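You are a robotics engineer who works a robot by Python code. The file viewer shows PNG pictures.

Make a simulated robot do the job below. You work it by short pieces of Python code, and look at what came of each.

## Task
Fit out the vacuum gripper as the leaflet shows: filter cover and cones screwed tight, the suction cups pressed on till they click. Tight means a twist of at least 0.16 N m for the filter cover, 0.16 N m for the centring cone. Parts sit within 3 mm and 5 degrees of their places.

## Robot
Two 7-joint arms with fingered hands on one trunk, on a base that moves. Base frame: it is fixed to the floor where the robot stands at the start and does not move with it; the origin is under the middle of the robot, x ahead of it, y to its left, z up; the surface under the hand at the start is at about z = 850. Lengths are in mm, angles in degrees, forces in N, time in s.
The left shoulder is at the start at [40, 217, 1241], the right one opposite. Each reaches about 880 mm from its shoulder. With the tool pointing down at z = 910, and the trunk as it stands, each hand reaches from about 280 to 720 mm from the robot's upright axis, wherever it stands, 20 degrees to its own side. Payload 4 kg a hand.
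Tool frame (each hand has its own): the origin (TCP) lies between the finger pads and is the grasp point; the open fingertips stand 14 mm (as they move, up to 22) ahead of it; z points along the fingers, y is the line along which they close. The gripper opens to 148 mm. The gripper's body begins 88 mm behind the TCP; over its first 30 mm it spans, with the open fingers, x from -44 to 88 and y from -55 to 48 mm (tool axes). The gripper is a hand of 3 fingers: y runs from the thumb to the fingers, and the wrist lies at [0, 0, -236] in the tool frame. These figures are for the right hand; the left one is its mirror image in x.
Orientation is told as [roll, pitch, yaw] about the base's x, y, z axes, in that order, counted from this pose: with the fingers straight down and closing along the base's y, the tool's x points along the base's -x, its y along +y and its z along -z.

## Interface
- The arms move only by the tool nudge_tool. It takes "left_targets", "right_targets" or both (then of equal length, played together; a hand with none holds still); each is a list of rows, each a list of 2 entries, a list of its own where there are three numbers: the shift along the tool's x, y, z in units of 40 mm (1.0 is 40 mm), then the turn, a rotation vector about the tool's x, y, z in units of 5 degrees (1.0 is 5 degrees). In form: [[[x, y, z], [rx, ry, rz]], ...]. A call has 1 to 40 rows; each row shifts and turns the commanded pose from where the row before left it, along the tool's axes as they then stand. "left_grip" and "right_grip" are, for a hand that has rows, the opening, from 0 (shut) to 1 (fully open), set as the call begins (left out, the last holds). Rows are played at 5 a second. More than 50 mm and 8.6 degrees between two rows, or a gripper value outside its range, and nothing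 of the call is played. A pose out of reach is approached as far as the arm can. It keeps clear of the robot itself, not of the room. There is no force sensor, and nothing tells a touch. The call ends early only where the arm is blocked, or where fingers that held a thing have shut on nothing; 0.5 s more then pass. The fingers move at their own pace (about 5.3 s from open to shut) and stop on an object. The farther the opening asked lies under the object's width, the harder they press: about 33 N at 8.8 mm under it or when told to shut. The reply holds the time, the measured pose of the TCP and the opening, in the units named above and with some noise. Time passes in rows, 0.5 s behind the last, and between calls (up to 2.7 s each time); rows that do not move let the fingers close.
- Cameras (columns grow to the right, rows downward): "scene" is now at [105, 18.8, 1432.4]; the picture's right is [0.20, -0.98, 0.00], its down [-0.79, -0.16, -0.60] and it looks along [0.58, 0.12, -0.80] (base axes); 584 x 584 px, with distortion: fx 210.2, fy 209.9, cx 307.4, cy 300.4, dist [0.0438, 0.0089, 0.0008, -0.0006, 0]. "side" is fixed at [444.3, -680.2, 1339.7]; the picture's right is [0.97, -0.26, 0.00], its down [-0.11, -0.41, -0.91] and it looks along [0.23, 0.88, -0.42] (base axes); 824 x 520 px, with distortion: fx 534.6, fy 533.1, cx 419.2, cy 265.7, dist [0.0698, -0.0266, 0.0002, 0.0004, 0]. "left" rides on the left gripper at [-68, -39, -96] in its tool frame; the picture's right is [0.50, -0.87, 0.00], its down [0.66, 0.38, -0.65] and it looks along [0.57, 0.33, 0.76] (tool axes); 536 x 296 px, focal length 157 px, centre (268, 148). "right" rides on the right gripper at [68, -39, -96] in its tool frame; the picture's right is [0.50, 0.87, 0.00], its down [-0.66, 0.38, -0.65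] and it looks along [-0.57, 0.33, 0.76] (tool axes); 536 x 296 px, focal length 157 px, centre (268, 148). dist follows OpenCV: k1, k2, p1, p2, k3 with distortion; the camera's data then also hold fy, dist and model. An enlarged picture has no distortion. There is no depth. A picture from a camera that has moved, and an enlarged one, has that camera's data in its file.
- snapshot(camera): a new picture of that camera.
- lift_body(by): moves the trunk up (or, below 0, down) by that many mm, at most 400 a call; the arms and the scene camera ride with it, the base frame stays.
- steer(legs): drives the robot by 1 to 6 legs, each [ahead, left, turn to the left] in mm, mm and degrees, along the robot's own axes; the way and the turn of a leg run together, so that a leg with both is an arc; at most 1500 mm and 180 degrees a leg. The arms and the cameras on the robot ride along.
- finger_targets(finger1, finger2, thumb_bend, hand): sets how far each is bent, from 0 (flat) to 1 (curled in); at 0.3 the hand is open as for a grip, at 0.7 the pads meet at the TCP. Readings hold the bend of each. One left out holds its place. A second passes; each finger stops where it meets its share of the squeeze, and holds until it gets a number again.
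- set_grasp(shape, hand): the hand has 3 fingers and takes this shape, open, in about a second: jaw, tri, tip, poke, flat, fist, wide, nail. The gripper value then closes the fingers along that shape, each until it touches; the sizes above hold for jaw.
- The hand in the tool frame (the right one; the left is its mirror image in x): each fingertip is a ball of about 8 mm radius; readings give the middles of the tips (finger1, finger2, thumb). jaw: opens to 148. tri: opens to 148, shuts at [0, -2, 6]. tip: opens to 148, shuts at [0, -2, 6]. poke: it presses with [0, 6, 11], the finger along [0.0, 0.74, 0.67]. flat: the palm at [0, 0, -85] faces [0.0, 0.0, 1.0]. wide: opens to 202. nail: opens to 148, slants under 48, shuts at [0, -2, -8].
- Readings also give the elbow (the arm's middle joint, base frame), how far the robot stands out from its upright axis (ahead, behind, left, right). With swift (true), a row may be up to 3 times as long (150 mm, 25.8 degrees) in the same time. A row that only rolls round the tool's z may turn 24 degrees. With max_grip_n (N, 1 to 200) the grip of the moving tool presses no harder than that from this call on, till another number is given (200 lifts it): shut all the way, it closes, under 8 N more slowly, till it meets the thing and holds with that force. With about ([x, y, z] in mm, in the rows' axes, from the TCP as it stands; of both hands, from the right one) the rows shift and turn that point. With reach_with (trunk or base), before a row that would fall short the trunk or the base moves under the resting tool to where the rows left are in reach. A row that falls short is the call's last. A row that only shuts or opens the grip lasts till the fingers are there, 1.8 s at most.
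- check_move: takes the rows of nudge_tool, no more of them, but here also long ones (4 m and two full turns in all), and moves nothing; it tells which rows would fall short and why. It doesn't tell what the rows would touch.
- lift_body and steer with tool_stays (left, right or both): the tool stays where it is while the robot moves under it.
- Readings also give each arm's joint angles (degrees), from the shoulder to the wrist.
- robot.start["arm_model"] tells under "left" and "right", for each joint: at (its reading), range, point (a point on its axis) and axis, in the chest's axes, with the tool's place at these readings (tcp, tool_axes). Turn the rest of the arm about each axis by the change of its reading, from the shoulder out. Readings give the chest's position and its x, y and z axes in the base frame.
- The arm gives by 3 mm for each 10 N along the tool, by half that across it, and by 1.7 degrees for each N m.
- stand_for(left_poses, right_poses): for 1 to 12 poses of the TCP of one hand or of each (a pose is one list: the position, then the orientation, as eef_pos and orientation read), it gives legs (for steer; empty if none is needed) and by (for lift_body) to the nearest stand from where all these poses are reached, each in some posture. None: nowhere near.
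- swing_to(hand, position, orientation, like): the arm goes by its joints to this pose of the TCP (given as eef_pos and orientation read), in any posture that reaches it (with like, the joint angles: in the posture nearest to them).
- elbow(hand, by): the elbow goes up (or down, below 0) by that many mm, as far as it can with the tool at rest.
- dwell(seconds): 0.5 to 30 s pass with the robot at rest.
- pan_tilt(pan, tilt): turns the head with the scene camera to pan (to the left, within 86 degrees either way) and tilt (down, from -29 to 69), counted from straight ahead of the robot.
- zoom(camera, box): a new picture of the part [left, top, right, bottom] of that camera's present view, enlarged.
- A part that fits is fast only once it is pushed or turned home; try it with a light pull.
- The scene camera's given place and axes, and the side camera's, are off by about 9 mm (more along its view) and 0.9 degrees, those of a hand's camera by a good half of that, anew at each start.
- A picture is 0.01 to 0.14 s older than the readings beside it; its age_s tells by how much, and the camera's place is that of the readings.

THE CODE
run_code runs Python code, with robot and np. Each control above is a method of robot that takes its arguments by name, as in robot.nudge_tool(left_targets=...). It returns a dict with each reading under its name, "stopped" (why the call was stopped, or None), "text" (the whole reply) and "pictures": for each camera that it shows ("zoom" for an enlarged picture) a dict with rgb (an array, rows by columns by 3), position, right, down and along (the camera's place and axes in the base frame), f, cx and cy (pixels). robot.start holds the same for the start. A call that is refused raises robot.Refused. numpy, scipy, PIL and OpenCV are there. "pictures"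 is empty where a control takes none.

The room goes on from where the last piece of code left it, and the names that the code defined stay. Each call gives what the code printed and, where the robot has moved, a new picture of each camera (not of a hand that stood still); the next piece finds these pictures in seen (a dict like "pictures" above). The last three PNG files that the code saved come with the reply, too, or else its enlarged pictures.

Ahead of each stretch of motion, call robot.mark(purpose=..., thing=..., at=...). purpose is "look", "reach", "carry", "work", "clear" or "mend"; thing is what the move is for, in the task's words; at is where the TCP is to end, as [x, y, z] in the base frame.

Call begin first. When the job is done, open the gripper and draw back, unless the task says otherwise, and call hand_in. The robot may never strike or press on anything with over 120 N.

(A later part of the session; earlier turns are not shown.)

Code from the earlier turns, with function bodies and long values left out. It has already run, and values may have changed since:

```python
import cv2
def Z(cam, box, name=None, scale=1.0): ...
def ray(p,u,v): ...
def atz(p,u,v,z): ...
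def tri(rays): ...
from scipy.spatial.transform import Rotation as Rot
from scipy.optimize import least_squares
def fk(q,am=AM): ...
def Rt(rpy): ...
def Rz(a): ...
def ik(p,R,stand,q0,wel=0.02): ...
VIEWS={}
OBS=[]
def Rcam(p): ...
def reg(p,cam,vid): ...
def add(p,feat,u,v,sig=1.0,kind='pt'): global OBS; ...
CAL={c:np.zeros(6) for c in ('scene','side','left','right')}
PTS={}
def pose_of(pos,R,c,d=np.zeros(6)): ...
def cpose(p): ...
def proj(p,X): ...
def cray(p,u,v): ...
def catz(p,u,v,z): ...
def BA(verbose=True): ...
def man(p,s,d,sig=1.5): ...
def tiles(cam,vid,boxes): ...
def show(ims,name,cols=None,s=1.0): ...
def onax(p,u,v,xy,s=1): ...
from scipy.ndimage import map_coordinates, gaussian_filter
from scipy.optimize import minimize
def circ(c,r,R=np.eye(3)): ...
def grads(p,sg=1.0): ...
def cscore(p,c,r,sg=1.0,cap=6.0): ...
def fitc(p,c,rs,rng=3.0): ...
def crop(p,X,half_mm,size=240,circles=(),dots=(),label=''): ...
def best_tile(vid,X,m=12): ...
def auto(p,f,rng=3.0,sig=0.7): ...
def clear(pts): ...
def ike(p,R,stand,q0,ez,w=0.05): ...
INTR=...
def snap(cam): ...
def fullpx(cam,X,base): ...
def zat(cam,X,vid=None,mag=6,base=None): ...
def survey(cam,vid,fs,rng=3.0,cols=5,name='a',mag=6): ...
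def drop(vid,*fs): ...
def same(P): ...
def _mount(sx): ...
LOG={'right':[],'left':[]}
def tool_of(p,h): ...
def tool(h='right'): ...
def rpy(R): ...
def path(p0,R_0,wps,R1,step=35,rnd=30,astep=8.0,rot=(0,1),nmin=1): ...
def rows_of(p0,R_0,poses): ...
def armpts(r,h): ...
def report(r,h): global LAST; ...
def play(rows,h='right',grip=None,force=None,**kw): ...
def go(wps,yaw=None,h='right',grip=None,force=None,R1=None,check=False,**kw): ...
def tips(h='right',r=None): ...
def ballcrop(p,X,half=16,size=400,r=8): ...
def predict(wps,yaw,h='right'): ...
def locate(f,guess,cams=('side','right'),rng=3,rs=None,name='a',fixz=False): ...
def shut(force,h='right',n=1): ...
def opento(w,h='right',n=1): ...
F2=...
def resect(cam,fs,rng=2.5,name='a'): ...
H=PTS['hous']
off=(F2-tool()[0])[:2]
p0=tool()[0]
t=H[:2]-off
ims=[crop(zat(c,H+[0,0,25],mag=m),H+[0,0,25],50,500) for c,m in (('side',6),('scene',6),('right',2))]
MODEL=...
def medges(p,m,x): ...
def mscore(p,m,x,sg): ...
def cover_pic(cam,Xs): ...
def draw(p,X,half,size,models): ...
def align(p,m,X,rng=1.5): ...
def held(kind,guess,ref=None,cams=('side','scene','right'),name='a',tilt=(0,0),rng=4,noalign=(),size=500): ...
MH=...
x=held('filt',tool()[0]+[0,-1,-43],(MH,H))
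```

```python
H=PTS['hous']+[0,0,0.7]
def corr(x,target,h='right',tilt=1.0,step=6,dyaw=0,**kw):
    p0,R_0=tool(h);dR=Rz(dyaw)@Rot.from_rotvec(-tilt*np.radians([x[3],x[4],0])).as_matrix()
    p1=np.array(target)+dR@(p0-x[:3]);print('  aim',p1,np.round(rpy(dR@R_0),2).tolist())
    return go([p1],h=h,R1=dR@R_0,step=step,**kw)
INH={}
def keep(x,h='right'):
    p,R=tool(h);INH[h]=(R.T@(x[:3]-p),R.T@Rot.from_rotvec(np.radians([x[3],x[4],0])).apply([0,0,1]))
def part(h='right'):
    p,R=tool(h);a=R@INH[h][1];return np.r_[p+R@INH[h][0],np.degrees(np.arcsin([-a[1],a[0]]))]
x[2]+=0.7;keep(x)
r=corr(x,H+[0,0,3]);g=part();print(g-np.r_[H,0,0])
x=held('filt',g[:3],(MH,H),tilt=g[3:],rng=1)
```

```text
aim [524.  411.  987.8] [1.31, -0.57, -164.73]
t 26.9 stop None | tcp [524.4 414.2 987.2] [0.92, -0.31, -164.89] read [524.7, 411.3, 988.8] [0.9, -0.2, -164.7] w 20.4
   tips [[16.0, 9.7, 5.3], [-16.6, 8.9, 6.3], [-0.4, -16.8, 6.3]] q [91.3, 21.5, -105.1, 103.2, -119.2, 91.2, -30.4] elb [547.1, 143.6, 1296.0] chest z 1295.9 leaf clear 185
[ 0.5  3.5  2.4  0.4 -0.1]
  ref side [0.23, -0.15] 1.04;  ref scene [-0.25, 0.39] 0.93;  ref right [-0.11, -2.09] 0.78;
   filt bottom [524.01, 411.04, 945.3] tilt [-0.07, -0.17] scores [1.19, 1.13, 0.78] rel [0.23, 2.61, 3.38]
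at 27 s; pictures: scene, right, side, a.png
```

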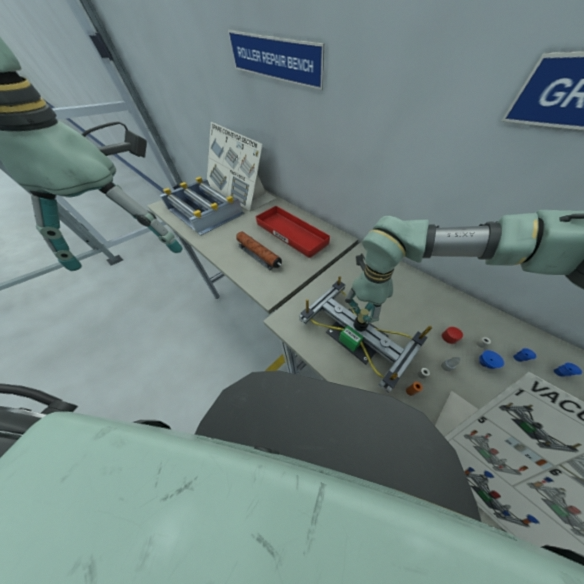

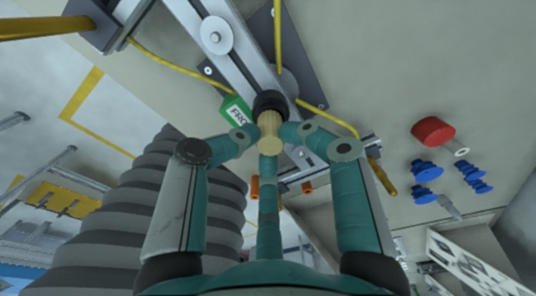

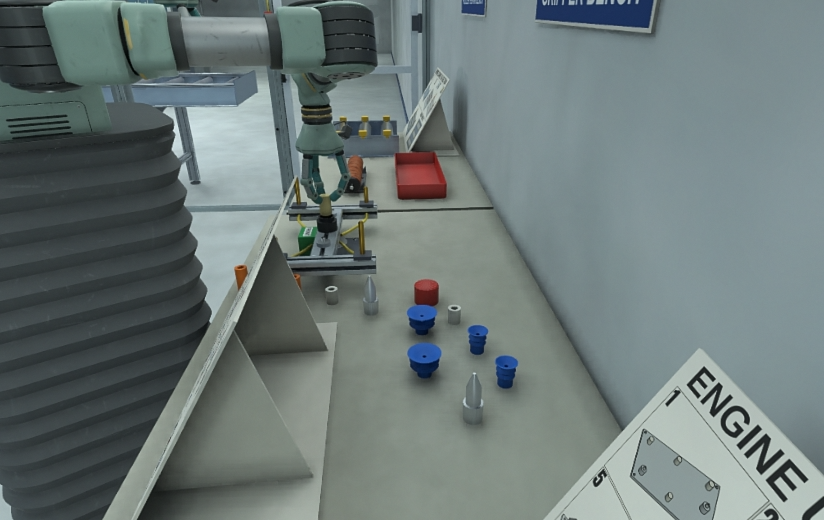

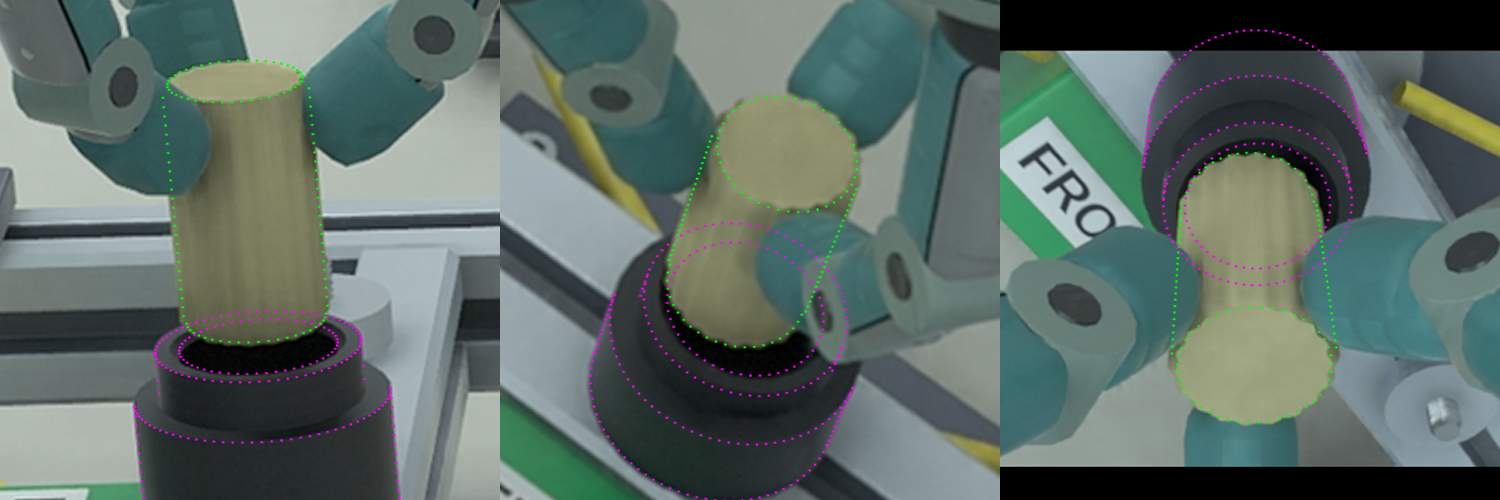

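```python
r=corr(x,H+[0,0,1.5],tilt=0);g=part();print(g-np.r_[H,0,0],r['chest position'],r['chest axes'][2])
x=held('filt',g[:3],(MH,H),tilt=g[3:],rng=1,cams=('side','scene'))
```

```text
aim [524.2 411.6 985.3] [0.92, -0.31, -164.89]
t 27.6 stop None | tcp [523.8 410.5 986.9] [0.97, -0.44, -164.82] read [523.4, 409.8, 986.9] [0.9, -0.2, -164.7] w 20.4
   tips [[16.0, 9.7, 5.3], [-16.6, 8.9, 6.3], [-0.4, -16.8, 6.3]] q [91.2, 21.9, -105.2, 103.5, -119.3, 91.0, -30.3] elb [546.5, 142.7, 1294.1] chest z 1295.9 leaf clear 185
[-0.2 -0.3  2.1  0.4 -0. ] [72.5, 317.4, 1295.9] [0.0032, 0.0025, 1.0]
  ref side [0.23, -0.16] 1.02;  ref scene [-0.46, 0.18] 0.95;
   filt bottom [523.67, 408.46, 943.64] tilt [-0.56, 0.94] scores [1.24, 1.17] rel [-0.12, 0.03, 1.72]
at 28 s; pictures: scene, side, a.png
```

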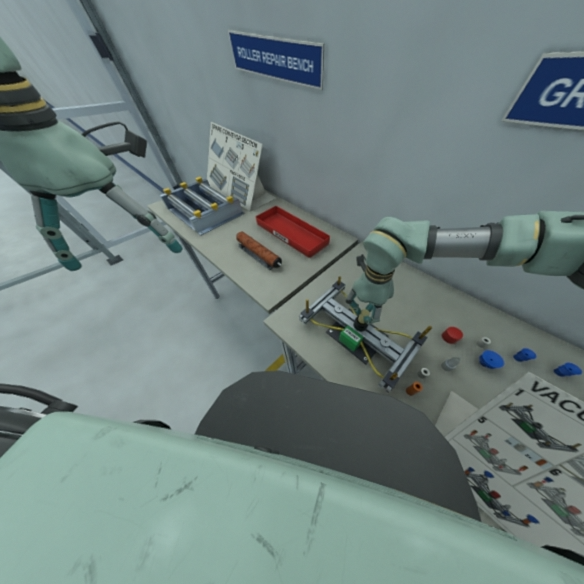

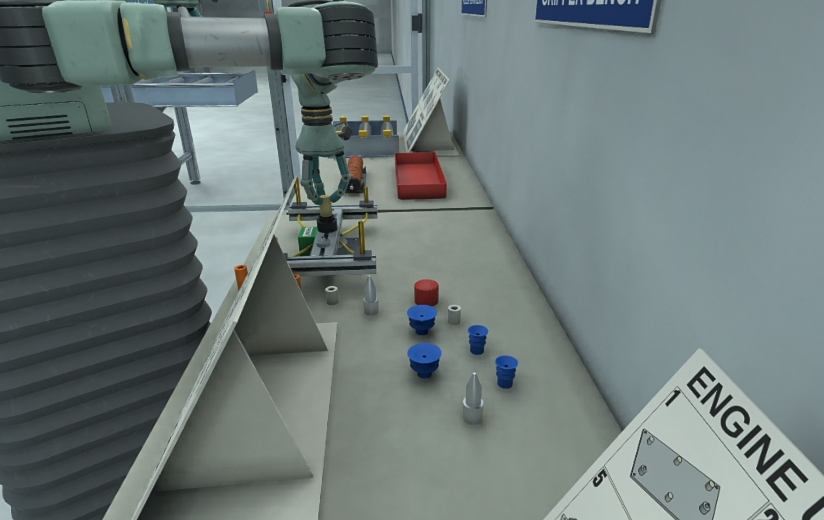

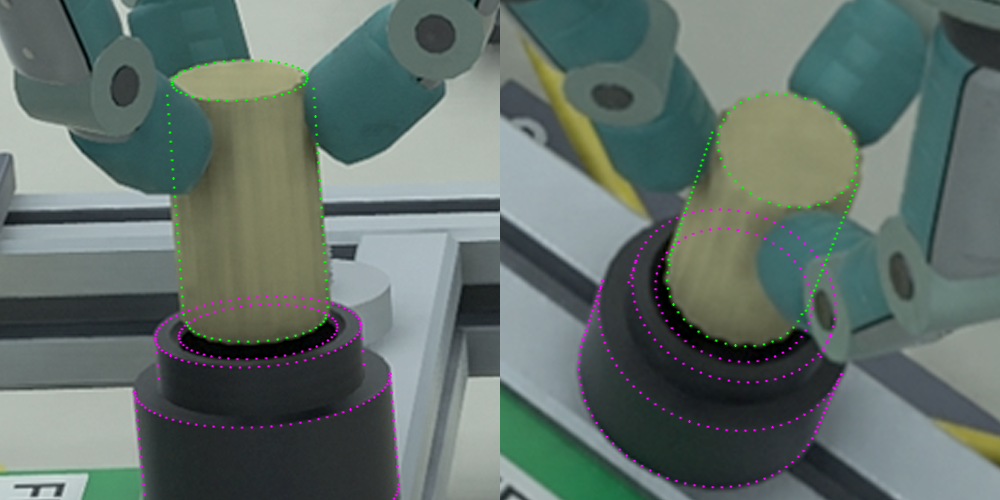

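```python
CMD={'right':tool('right'),'left':tool('left')}
def play(rows,h='right',grip=None,force=None,gain=0.3,**kw):
    for i in range(0,len(rows),40):
        a={h+'_targets':rows[i:i+40]};a.update(kw)
        if grip is not None and i==0: a[h+'_grip']=grip/148
        if force is not None: a['max_grip_n']=force
        r=robot.nudge_tool(**a)
        if r['stopped']: break
    report(r,h);p,R=CMD[h]
    for d,w in rows: p=p+R@np.array(d)*40;R=R@Rot.from_rotvec(np.radians(np.array(w)*5.)).as_matrix()
    pm,Rm=LOG[h][-1][:2];e=Rot.from_matrix(Rm@R.T).as_rotvec()
    print('   cmd',p,'meas-cmd',pm-p,np.round(np.degrees(e),2).tolist())
    if r['stopped']: gain=1;print(r['text'])
    elif not np.any(np.array(rows)): gain=0
    CMD[h]=(p+gain*(pm-p),Rot.from_rotvec(gain*e).as_matrix()@R);return r
def go(wps,yaw=None,h='right',grip=None,force=None,R1=None,check=False,gain=0.3,tail=0,**kw):
    p0,R_0=CMD[h]
    if R1 is None: R1=R_0 if yaw is None else Rt([0,0,yaw])
    wps=[np.array(w,float) for w in wps]
    if tail:
        end=wps[-1];wps[-1]=end+[0,0,tail];poses=path(p0,R_0,wps,R1,**kw)+[(end+[0,0,tail*k],R1) for k in (0.55,0.25,0.08,0)]
    else: poses=path(p0,R_0,wps,R1,**kw)
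    rows=rows_of(p0,R_0,poses)
    if check: print(len(rows),robot.check_move(**{h+'_targets':rows[:40]})['text']);return
    return play(rows,h,grip,force,gain)
def rel(d,h='right',**kw): return go([CMD[h][0]+d],h=h,**kw)
def corr(x,target,h='right',tilt=1.0,step=6,**kw):
    p0,R_0=CMD[h];dR=Rot.from_rotvec(-tilt*np.radians([x[3],x[4],0])).as_matrix();keep(x,h)
    return go([np.array(target)+dR@(p0-x[:3])],h=h,R1=dR@R_0,step=step,gain=0,**kw)
def keep(x,h='right'):
    p,R=CMD[h];INH[h]=(R.T@(x[:3]-p),R.T@Rot.from_rotvec(np.radians([x[3],x[4],0])).apply([0,0,1]))
def part(h='right'):
    p,R=CMD[h];a=R@INH[h][1];return np.r_[p+R@INH[h][0],np.degrees(np.arcsin([-a[1],a[0]]))]
def view(X,half=45,cams=('side','scene','right'),name='a',size=500):
    X=np.array(X,float);Xs=[X+half*0.8*np.array(d) for d in np.r_[np.eye(3),-np.eye(3)]]
    show([crop(cover_pic(c,Xs),X,half,size) for c in cams],name)
keep(x)
r=rel([0,-0.1,-26],step=5,gain=0);g=part();print(g)
print(locate('filt',g[:3]+[0,0,42],cams=('side','scene'),name=None))
view(H+[0,0,10])
```

```text
t 29.4 stop None | tcp [523.7 413.4 960.1] [1.06, -0.44, -164.84] read [525.3, 410.8, 960.5] [1.1, -0.4, -164.9] w 20.9
   tips [[17.2, 8.2, 5.2], [-15.5, 9.7, 5.0], [-0.4, -16.8, 6.3]] q [88.4, 21.2, -106.3, 102.1, -121.2, 89.0, -29.5] elb [547.2, 147.8, 1280.1] chest z 1296.0 leaf clear 171
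   cmd [523.8 410.4 960.9] meas-cmd [-0.1  3.1 -0.8] [-0.09, -0.03, -0.02]
[523.7 408.4 917.6  -0.6   0.9]
   side [524.4 411.2 959.6] r 10.0 s 1.28
   scene [524.1 410.4 959.6] r 11.0 s 0.91
   filt [524.2 410.5 959.8] [0.1, 0.1]
[524.2 410.5 959.8]
at 29 s; pictures: scene, right, side, a.png
```

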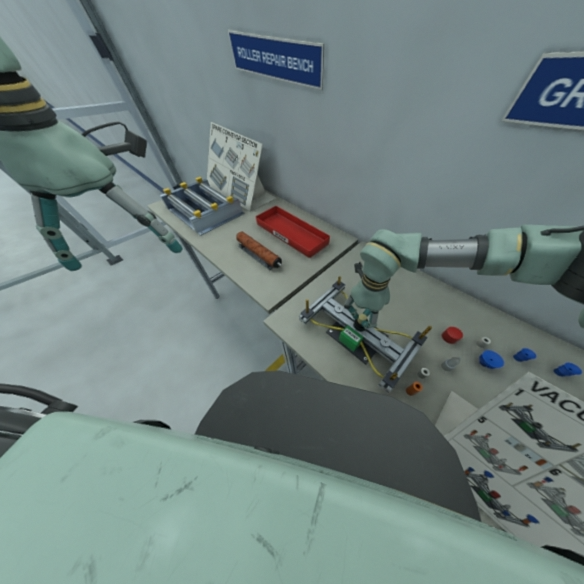

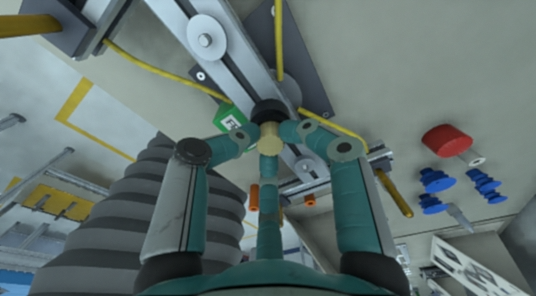

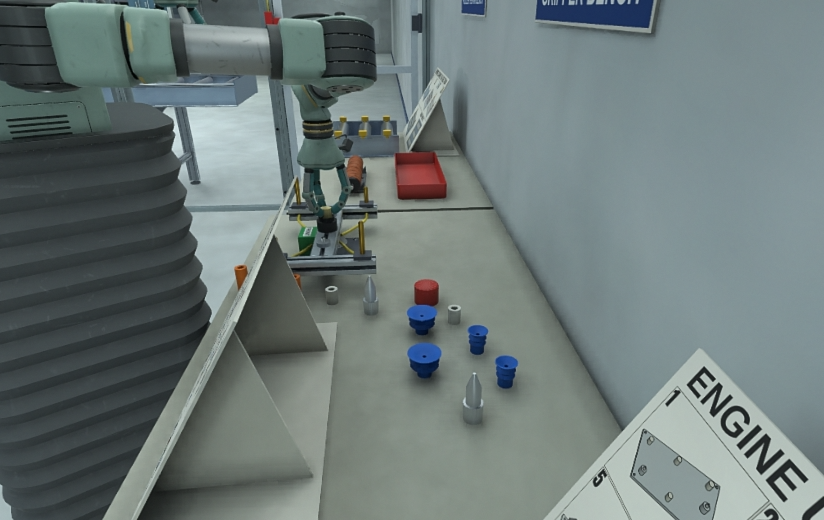

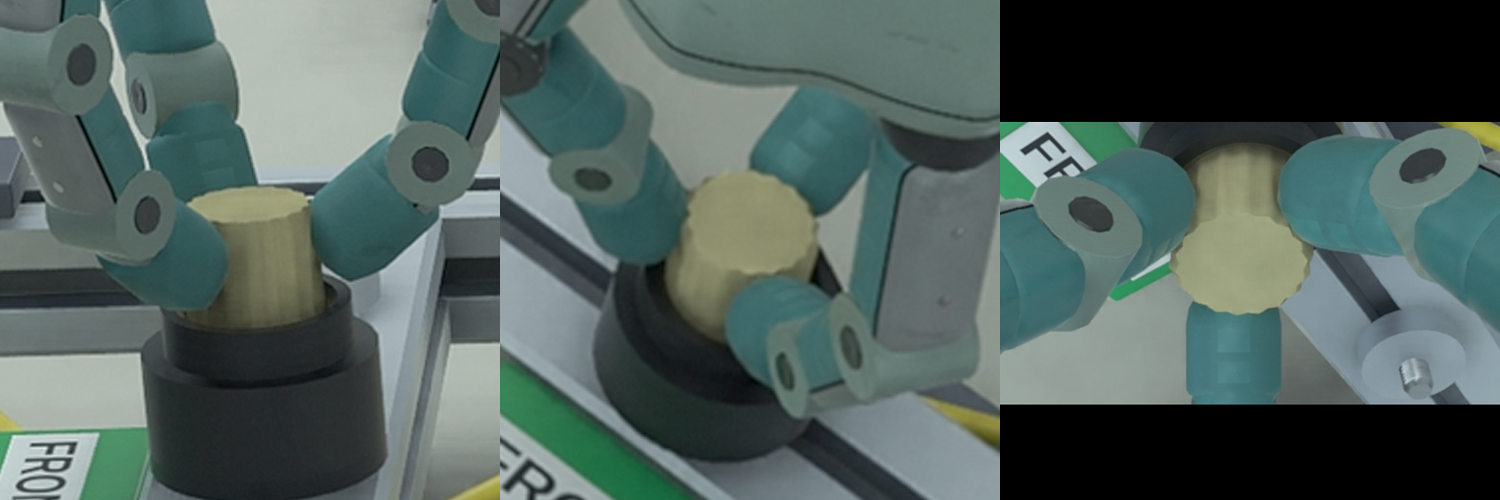

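```python
robot.mark(purpose="clear",thing="filter",at=[524,410,1050])
r=opento(40)
print(locate('filt',H+[0,0,17],cams=('side','scene','right'),name='b'))
C=PTS['cover'];print(C)
robot.mark(purpose="reach",thing="filter cover",at=[C[0],C[1],878])
r=go([[524,411,1050],[620,250,1050],[C[0],C[1],1000],[C[0],C[1],908]],195,grip=70,step=40,rnd=50,tail=20)
C2=locate('cover',C,cams=('side','right'))
print(locate('filt',H+[0,0,17],cams=('side','scene'),name='b'))
```

```text
t 30.6 stop None | tcp [522.3 411.6 959.2] [0.94, -0.32, -164.89] read [524.6, 411.3, 960.3] [1.0, -0.3, -164.8] w 39.6
   tips [[24.9, 13.1, 5.6], [-23.9, 14.3, 5.3], [-0.2, -28.4, 5.7]] q [88.4, 21.2, -106.3, 102.1, -121.3, 89.0, -29.5] elb [547.2, 147.8, 1280.1] chest z 1295.9 leaf clear 171
   cmd [523.8 410.4 960.9] meas-cmd [-1.5  1.3 -1.7] [0.06, -0.11, -0.06]
   side [523.7 403.1 958.9] r 10.9 s 1.22
   scene [523.1 407.9 958.9] r 11.5 s 0.61
   right [524.8 409.5 958.9] r 11.5 s 0.36
   filt [524.  408.2 957.2] [0.1, 0.3, 0.3]
[524.  408.2 957.2]
[675.6 154.9 883.4]
t 34.6 stop None | tcp [675.  153.5 907.9] [0.21, 0.08, -165.3] read [675.7, 152.8, 908.6] [0.3, 0.1, -165.3] w 69.8
   tips [[37.2, 21.2, 6.1], [-37.0, 21.1, 6.3], [-0.6, -42.7, 6.5]] q [85.2, 50.9, -111.0, 86.0, -113.5, 76.7, -70.1] elb [507.8, -42.5, 1263.8] chest z 1296.8 leaf clear 159
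   cmd [675.6 154.9 908. ] meas-cmd [-0.6 -1.5 -0.1] [-0.18, -0.13, -0.3]
   side [675.4 155.2 883.4] r 22.4 s 0.83
   right [674.7 154.4 883.4] r 21.9 s 0.79
   cover [675.1 154.5 883.8] [0.2, 0.2]
   side [524.5 403.8 958.9] r 11.5 s 0.98
   scene [522.9 408.3 958.9] r 11.1 s 1.02
   filt [524.5 408.5 957.1] [0.3, 0.3]
[524.5 408.5 957.1]
at 35 s; pictures: scene, right, side, a.png, b.png
```

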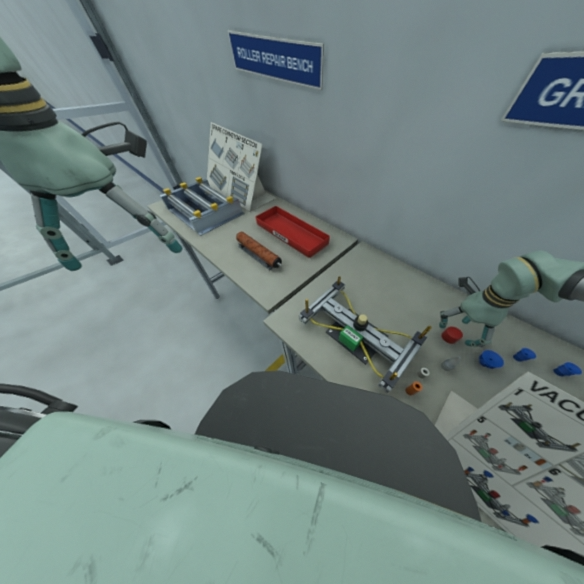

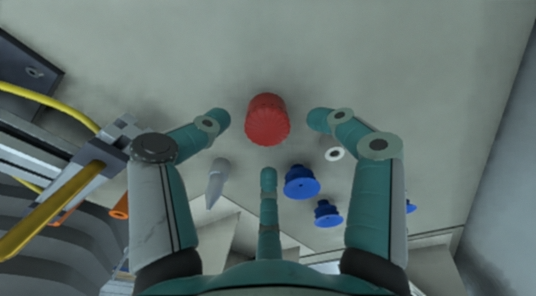

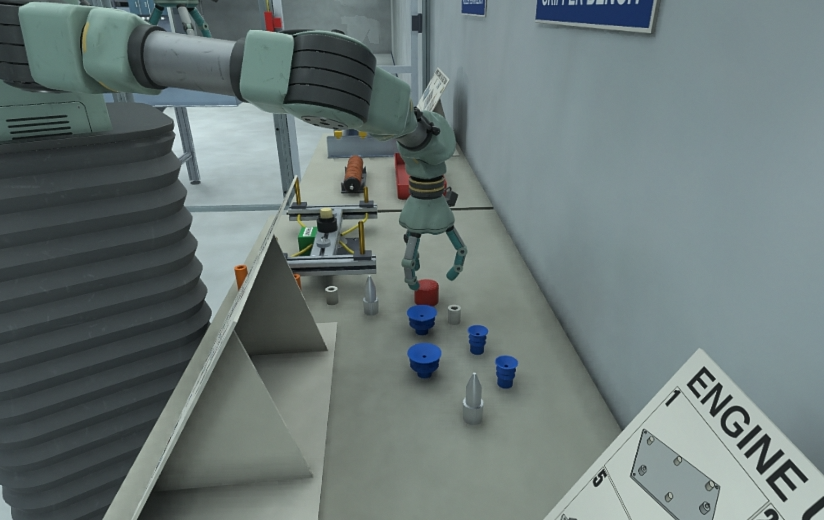

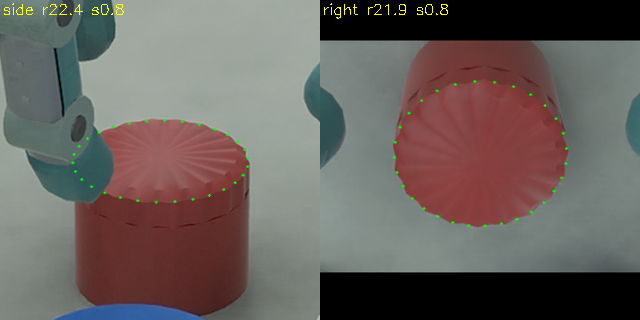

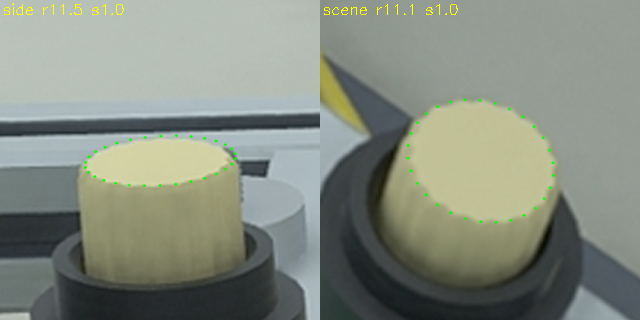

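```python
r=go([[675.6,155.3,877]],195,step=10,grip=62)
C2=locate('cover',C,cams=('side','right'),name=None)
if np.linalg.norm((C2-tool()[0])[:2])<3:
    r=shut(16)
    x=held('cover',C-[0,0,34.5],cams=('side','scene','right'),rng=2)
```

```text
t 36.2 stop None | tcp [676.1 154.5 877.3] [0.26, 0.08, -165.22] read [675.4, 153.9, 878.6] [0.2, 0.1, -165.2] w 61.4
   tips [[34.7, 20.0, 5.7], [-34.0, 20.1, 6.4], [0.1, -39.2, 5.7]] q [81.2, 49.5, -110.6, 83.3, -113.7, 73.2, -69.3] elb [506.4, -32.3, 1247.2] chest z 1296.9 leaf clear 144
   cmd [675.6 155.3 877. ] meas-cmd [ 0.5 -0.8  0.3] [-0.23, -0.14, -0.22]
   side [675.9 155.  883.4] r 22.2 s 1.01
   right [676.5 154.4 883.4] r 22.0 s 0.76
   cover [676.2 154.5 883.5] [0.4, 0.4]
t 38.0 stop None | tcp [675.9 154.4 877.1] [0.27, 0.06, -165.23] read [675.3, 153.7, 878.5] [0.4, 0.0, -165.3] w 40.0
   tips [[23.0, 12.1, 5.6], [-22.6, 12.8, 6.3], [0.1, -27.3, 4.3]] q [81.2, 49.5, -110.6, 83.3, -113.7, 73.2, -69.3] elb [506.4, -32.3, 1247.2] chest z 1296.8 leaf clear 143
   cmd [675.7 155.1 877.1] meas-cmd [ 0.2 -0.7  0. ] [-0.18, -0.08, -0.17]
   cover bottom [675.97, 155.21, 850.07] tilt [0.3, -0.97] scores [0.9, 1.15, 0.45]
at 38 s; pictures: scene, right, side, a.png
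```

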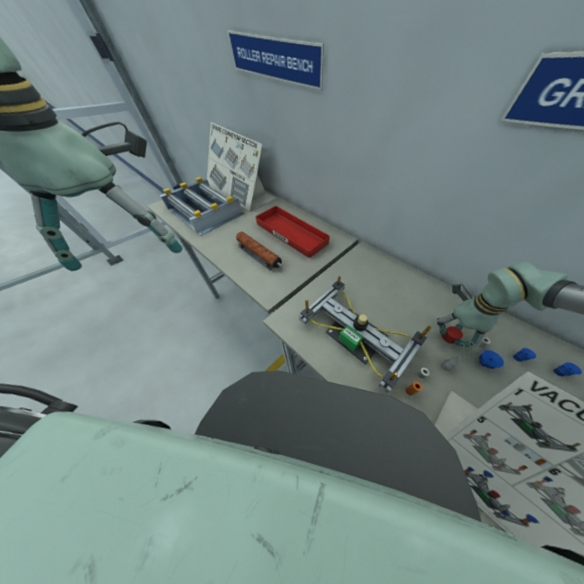

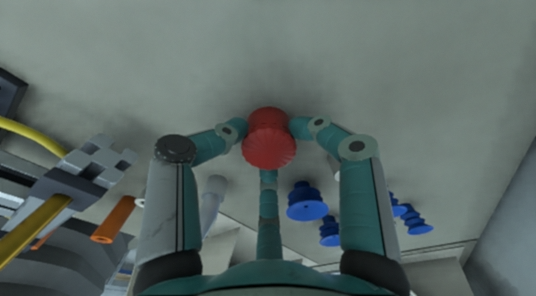

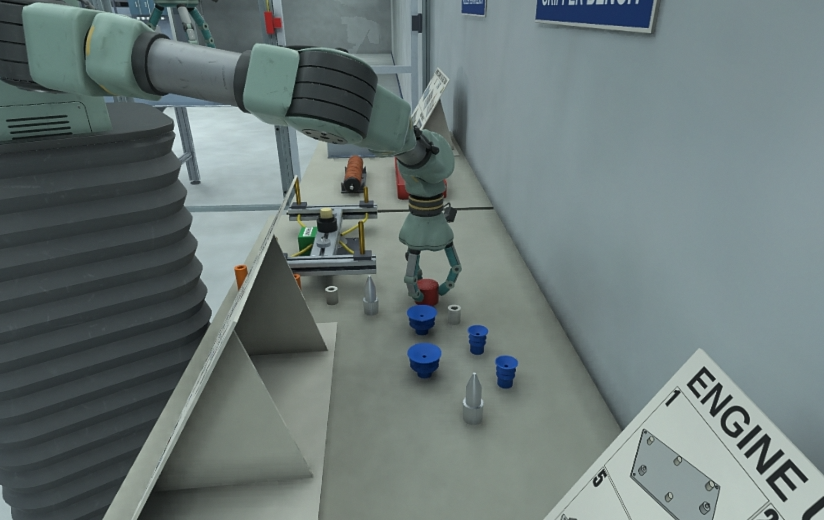

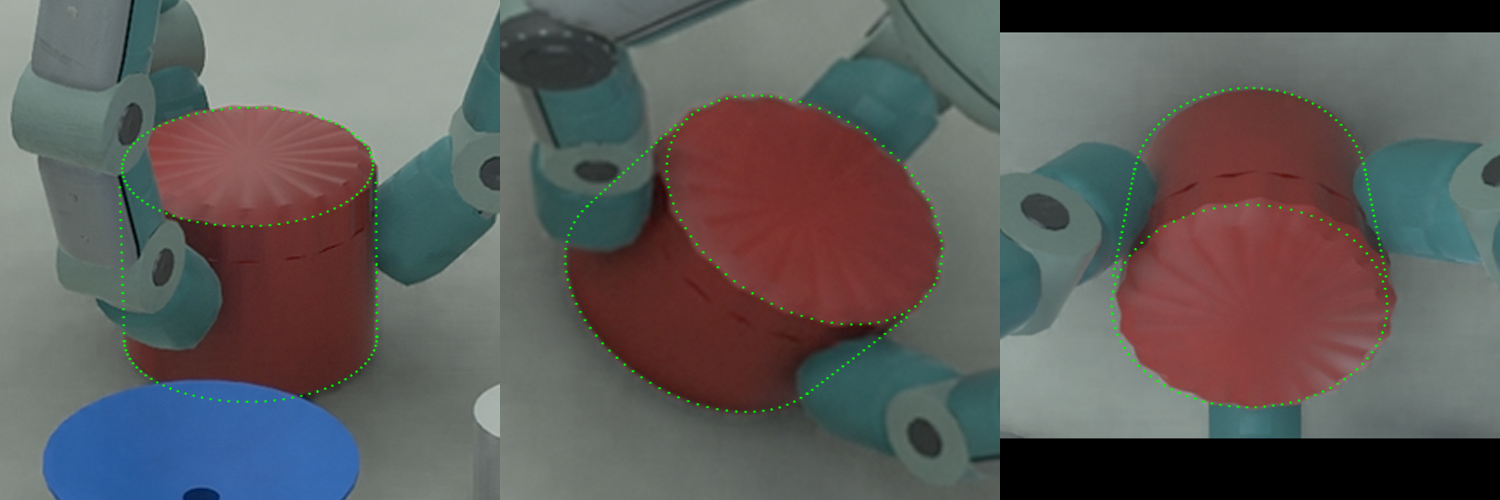

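```python
x[3:]*=0.5;keep(x)
def aimfor(target,R1,h='right'): return np.array(target)-R1@INH[h][0]
robot.mark(purpose="carry",thing="filter cover",at=[H[0],H[1],963])
R1_=Rt([0,0,315]);t=aimfor(H+[0,0,22],R1_);p0=CMD['right'][0]
r=go([[p0[0],p0[1],1010],[630,260,1055],[t[0],t[1],1055],t],R1=R1_,step=40,rnd=50,tail=15,rot=(0.08,0.95))
g=part();x=held('cover',g[:3],(MH,H),tilt=g[3:],rng=3,noalign=('right',))
```

```text
t 43.1 stop None | tcp [523.  409.6 990.4] [0.1, -0.04, -44.91] read [524.6, 408.1, 990.6] [0.2, 0.0, -45.0] w 40.0
   tips [[23.0, 12.1, 5.6], [-22.6, 12.8, 6.3], [0.1, -27.3, 4.3]] q [97.5, 20.9, -113.3, 104.8, -111.6, 80.6, -145.7] elb [543.6, 144.8, 1326.6] chest z 1295.8 leaf clear 211
   cmd [524.  408.3 990.9] meas-cmd [-1.1  1.3 -0.5] [0.04, -0.1, 0.09]
  ref side [0.17, -0.39] 0.89;  ref scene [-0.44, 0.35] 0.89;
   cover bottom [523.0, 410.36, 962.91] tilt [1.65, -0.05] scores [1.29, 1.04, 1.09] rel [-0.79, 1.93, 20.99]
at 43 s; pictures: scene, right, side, a.png
```

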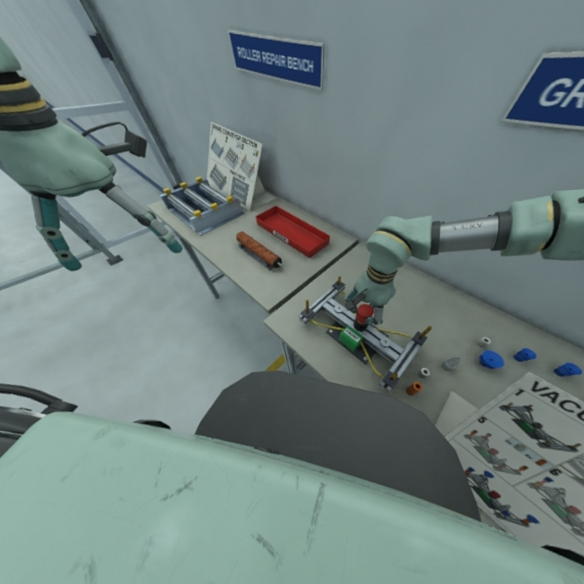

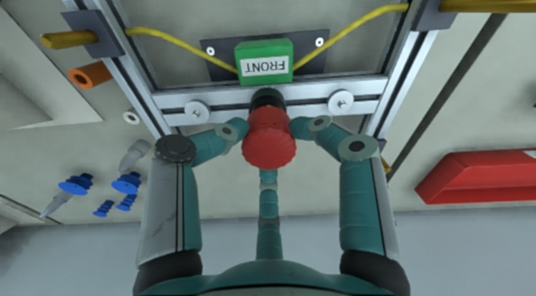

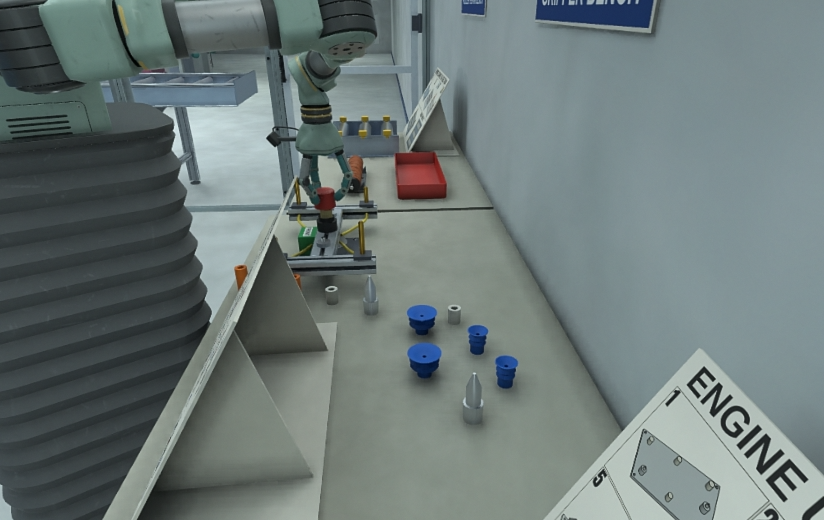

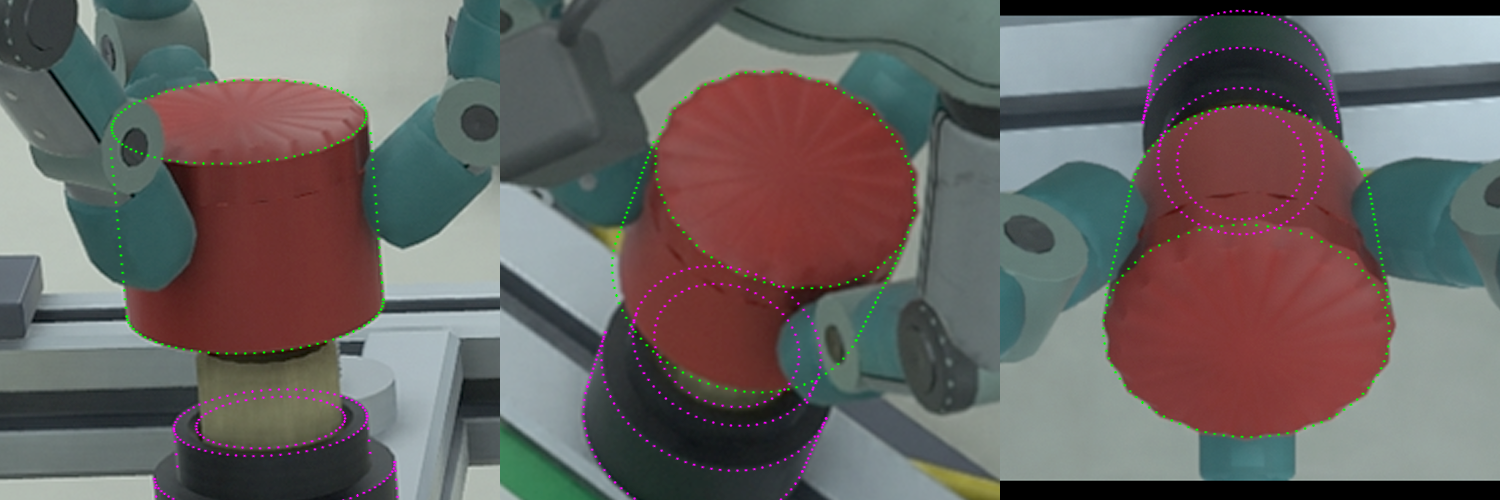

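```python
x=held('cover',g[:3],(MH,H),tilt=(0,0),rng=2,cams=('side','scene'),size=700)
xr=held('cover',g[:3],None,tilt=(0,0),rng=2,cams=('right',),name='b')
resect('right',['padR','padL','FR','o2','w1'],name='c')
```

```text
ref side [0.15, -0.4] 0.89;  ref scene [-0.42, 0.4] 0.89;
   cover bottom [523.47, 409.9, 962.93] tilt [1.35, -0.48] scores [1.22, 1.17] rel [-0.32, 1.47, 21.01]
   cover bottom [523.09, 410.04, 962.92] tilt [0.31, -0.61] scores [1.2] 
raw [[-0.06, 0.28], [-0.73, 0.57], [1.06, 0.48], [0.64, 0.36], [0.46, 0.14]] 
fit [[-0.1, -0.01], [0.03, 0.02], [0.1, -0.03], [-0.11, 0.05], [0.07, -0.02]] 
shift [0.43, -0.5, -0.63] rot [0.02, -0.07, -0.06]
at 43 s; pictures: a.png, b.png, c.png
```

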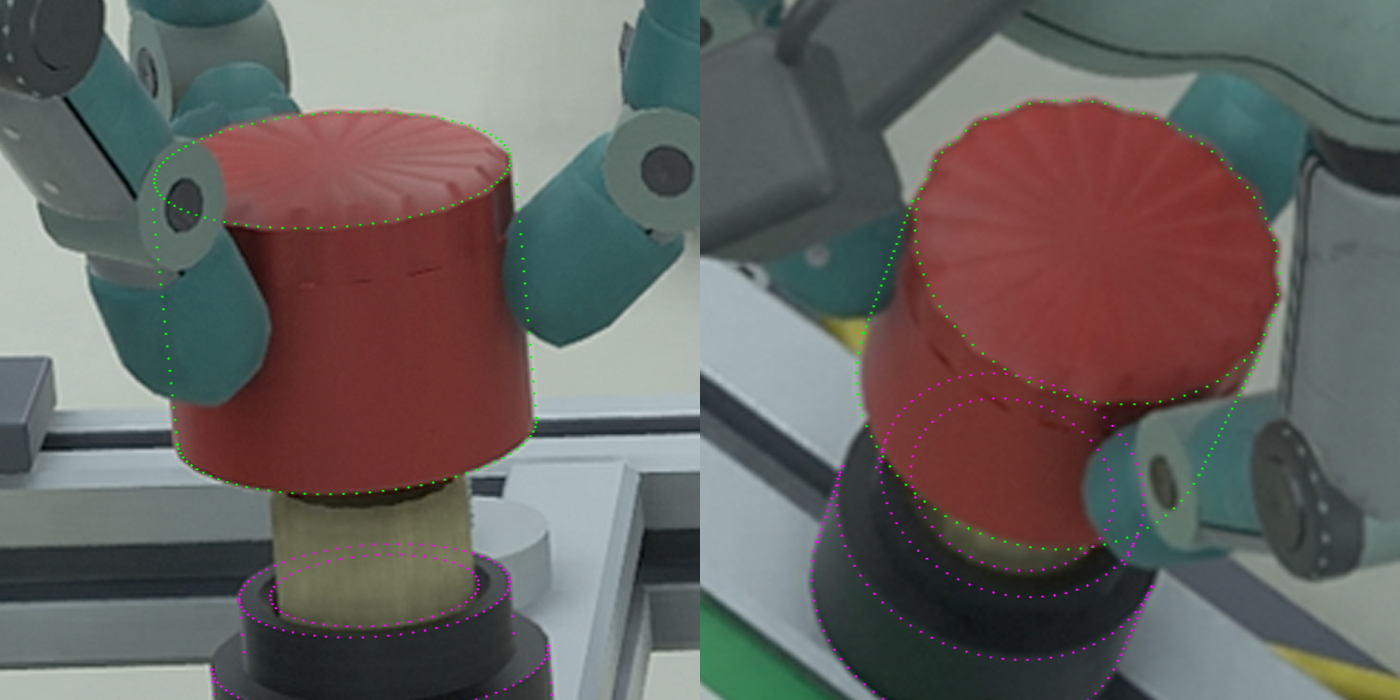

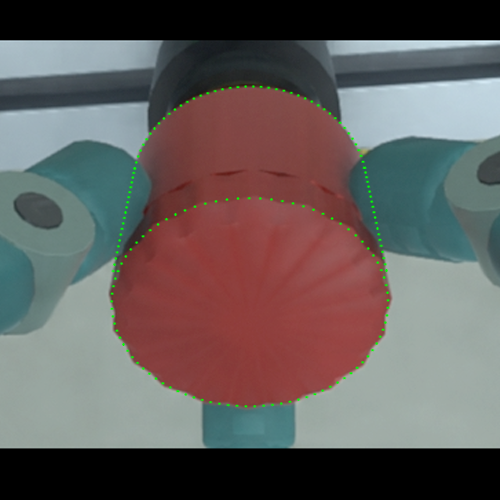

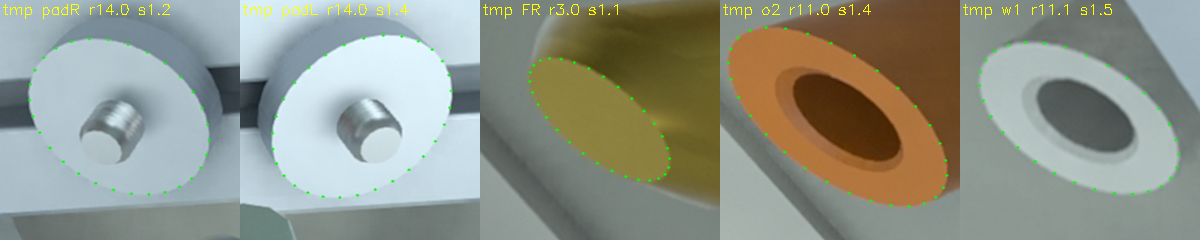

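```python
MODEL['cover']=dict(rings=[(34.5,21.8,'full'),(0,22.1,'front')],sides=[(0,22.1,31,22.1)],h=35,r=22.5)
x=np.array([523.5,409.6,962.7,0.4,-0.5])
r=corr(x,H+[0,0,2],step=8)
MH2=dict(rings=[(-9,21.2,'front'),(-29,21.2,'front'),(-9,17,'front')],sides=[(-29,21.2,-9,21.2)],r=21)
g=part();x=held('cover',g[:3],(MH2,H),tilt=g[3:],rng=2,cams=('side','scene'),size=600)
```

```text
t 44.2 stop None | tcp [524.6 407.4 972.1] [-0.55, 0.06, -44.85] read [525.1, 407.9, 973.1] [-0.5, 0.1, -44.9] w 40.0
   tips [[23.0, 12.1, 5.6], [-22.6, 12.8, 6.3], [0.1, -27.3, 4.3]] q [95.6, 20.5, -114.2, 103.4, -112.2, 79.6, -146.1] elb [545.4, 150.3, 1316.5] chest z 1295.8 leaf clear 202
   cmd [524.3 407.7 972. ] meas-cmd [ 0.4 -0.3  0.1] [0.04, -0.04, 0.12]
  ref side [0.32, 1.48] 1.34;  ref scene [-0.23, 0.2] 1.18;
   cover bottom [523.05, 408.26, 946.52] tilt [1.21, 0.09] scores [1.16, 1.21] rel [-0.74, -0.17, 4.6]
at 44 s; pictures: scene, right, side, a.png
```

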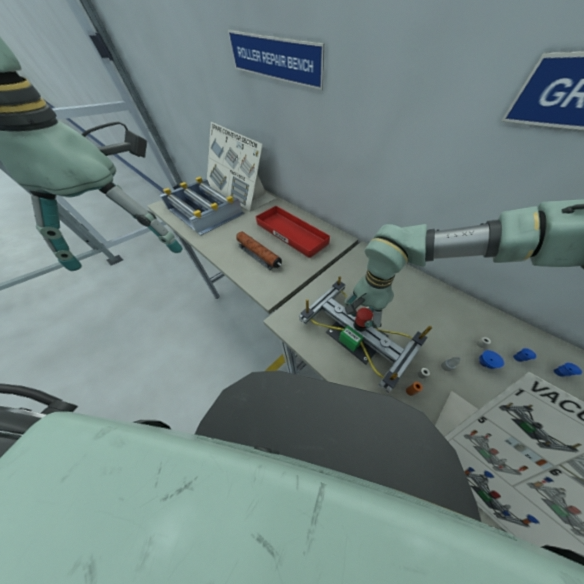

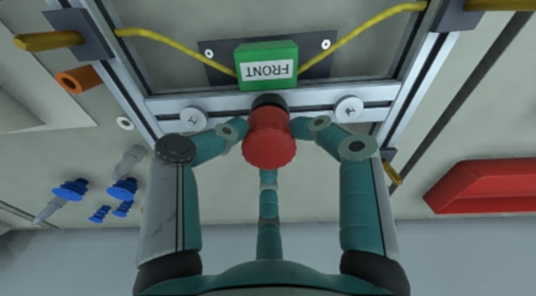

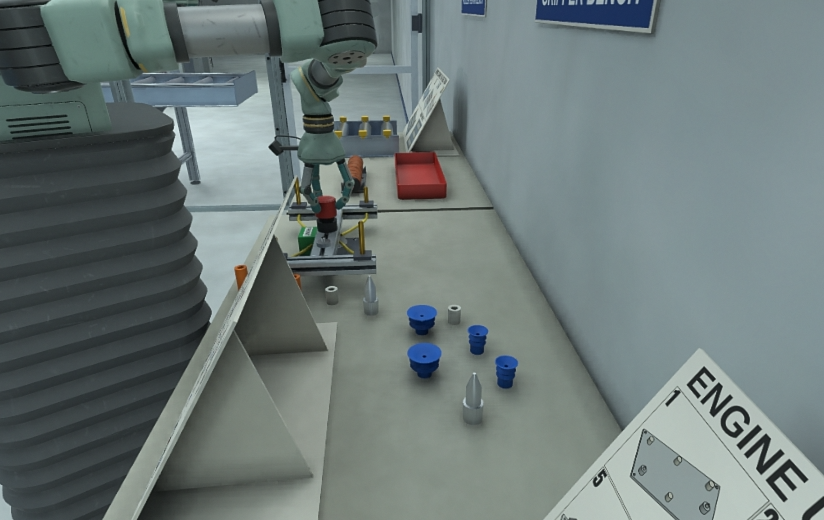

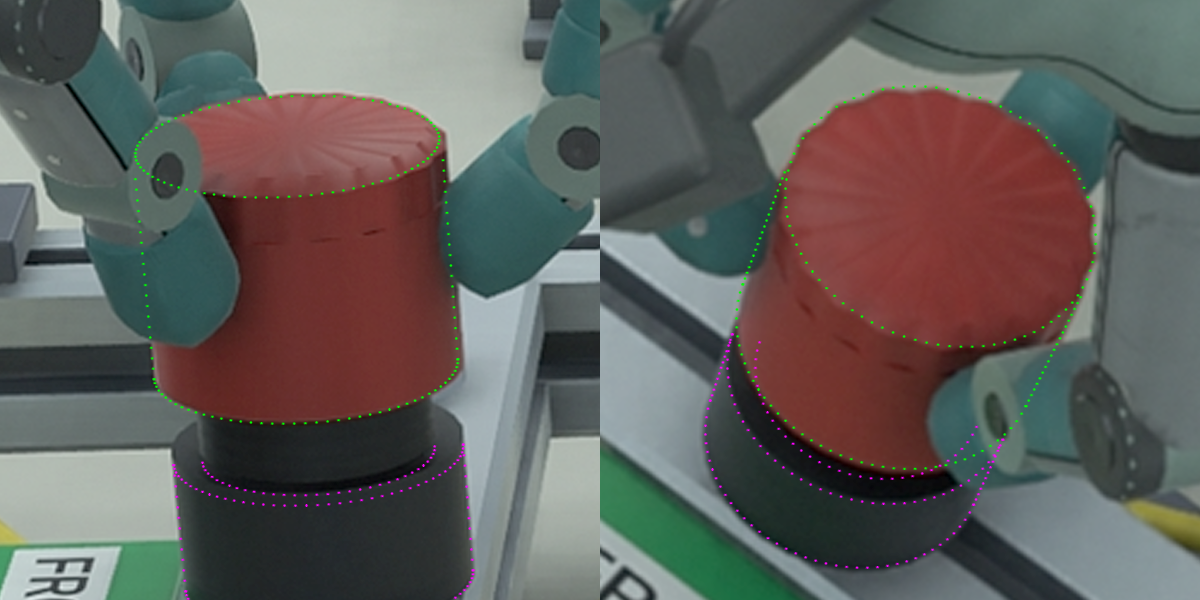

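```python
robot.mark(purpose="work",thing="filter cover",at=[H[0],H[1],960])
MH2=dict(rings=[(-10,21.2,'front'),(-30,21.2,'front')],sides=[(-29,21.2,-10,21.2)],r=21)
r=rel([0.2,0,-10],step=4,gain=0)
g=part();print(g);x=held('cover',g[:3]+[0,0,2],(MH2,H),tilt=g[3:],rng=1,cams=('side','scene'),size=600,noalign=('side',))
```

```text
t 45.1 stop None | tcp [523.8 408.8 965.2] [-0.29, -0.02, -44.96] read [524.8, 408.1, 967.3] [-0.4, 0.1, -45.0] w 40.0
   tips [[23.0, 12.1, 5.6], [-23.7, 12.6, 4.7], [0.1, -27.3, 4.3]] q [94.8, 20.4, -114.5, 103.0, -112.8, 79.0, -145.7] elb [545.6, 151.1, 1313.6] chest z 1296.3 leaf clear 199
   cmd [524.5 407.7 962. ] meas-cmd [-0.7  1.1  3.2] [0.17, -0.28, 0.01]
[524.  408.4 933.9  -0.    0. ]
  ref scene [-0.39, -0.23] 1.32;
   cover bottom [524.01, 408.77, 939.51] tilt [1.11, -0.78] scores [1.17, 1.24] rel [0.22, 0.34, -2.41]
at 45 s; pictures: scene, right, side, a.png
```

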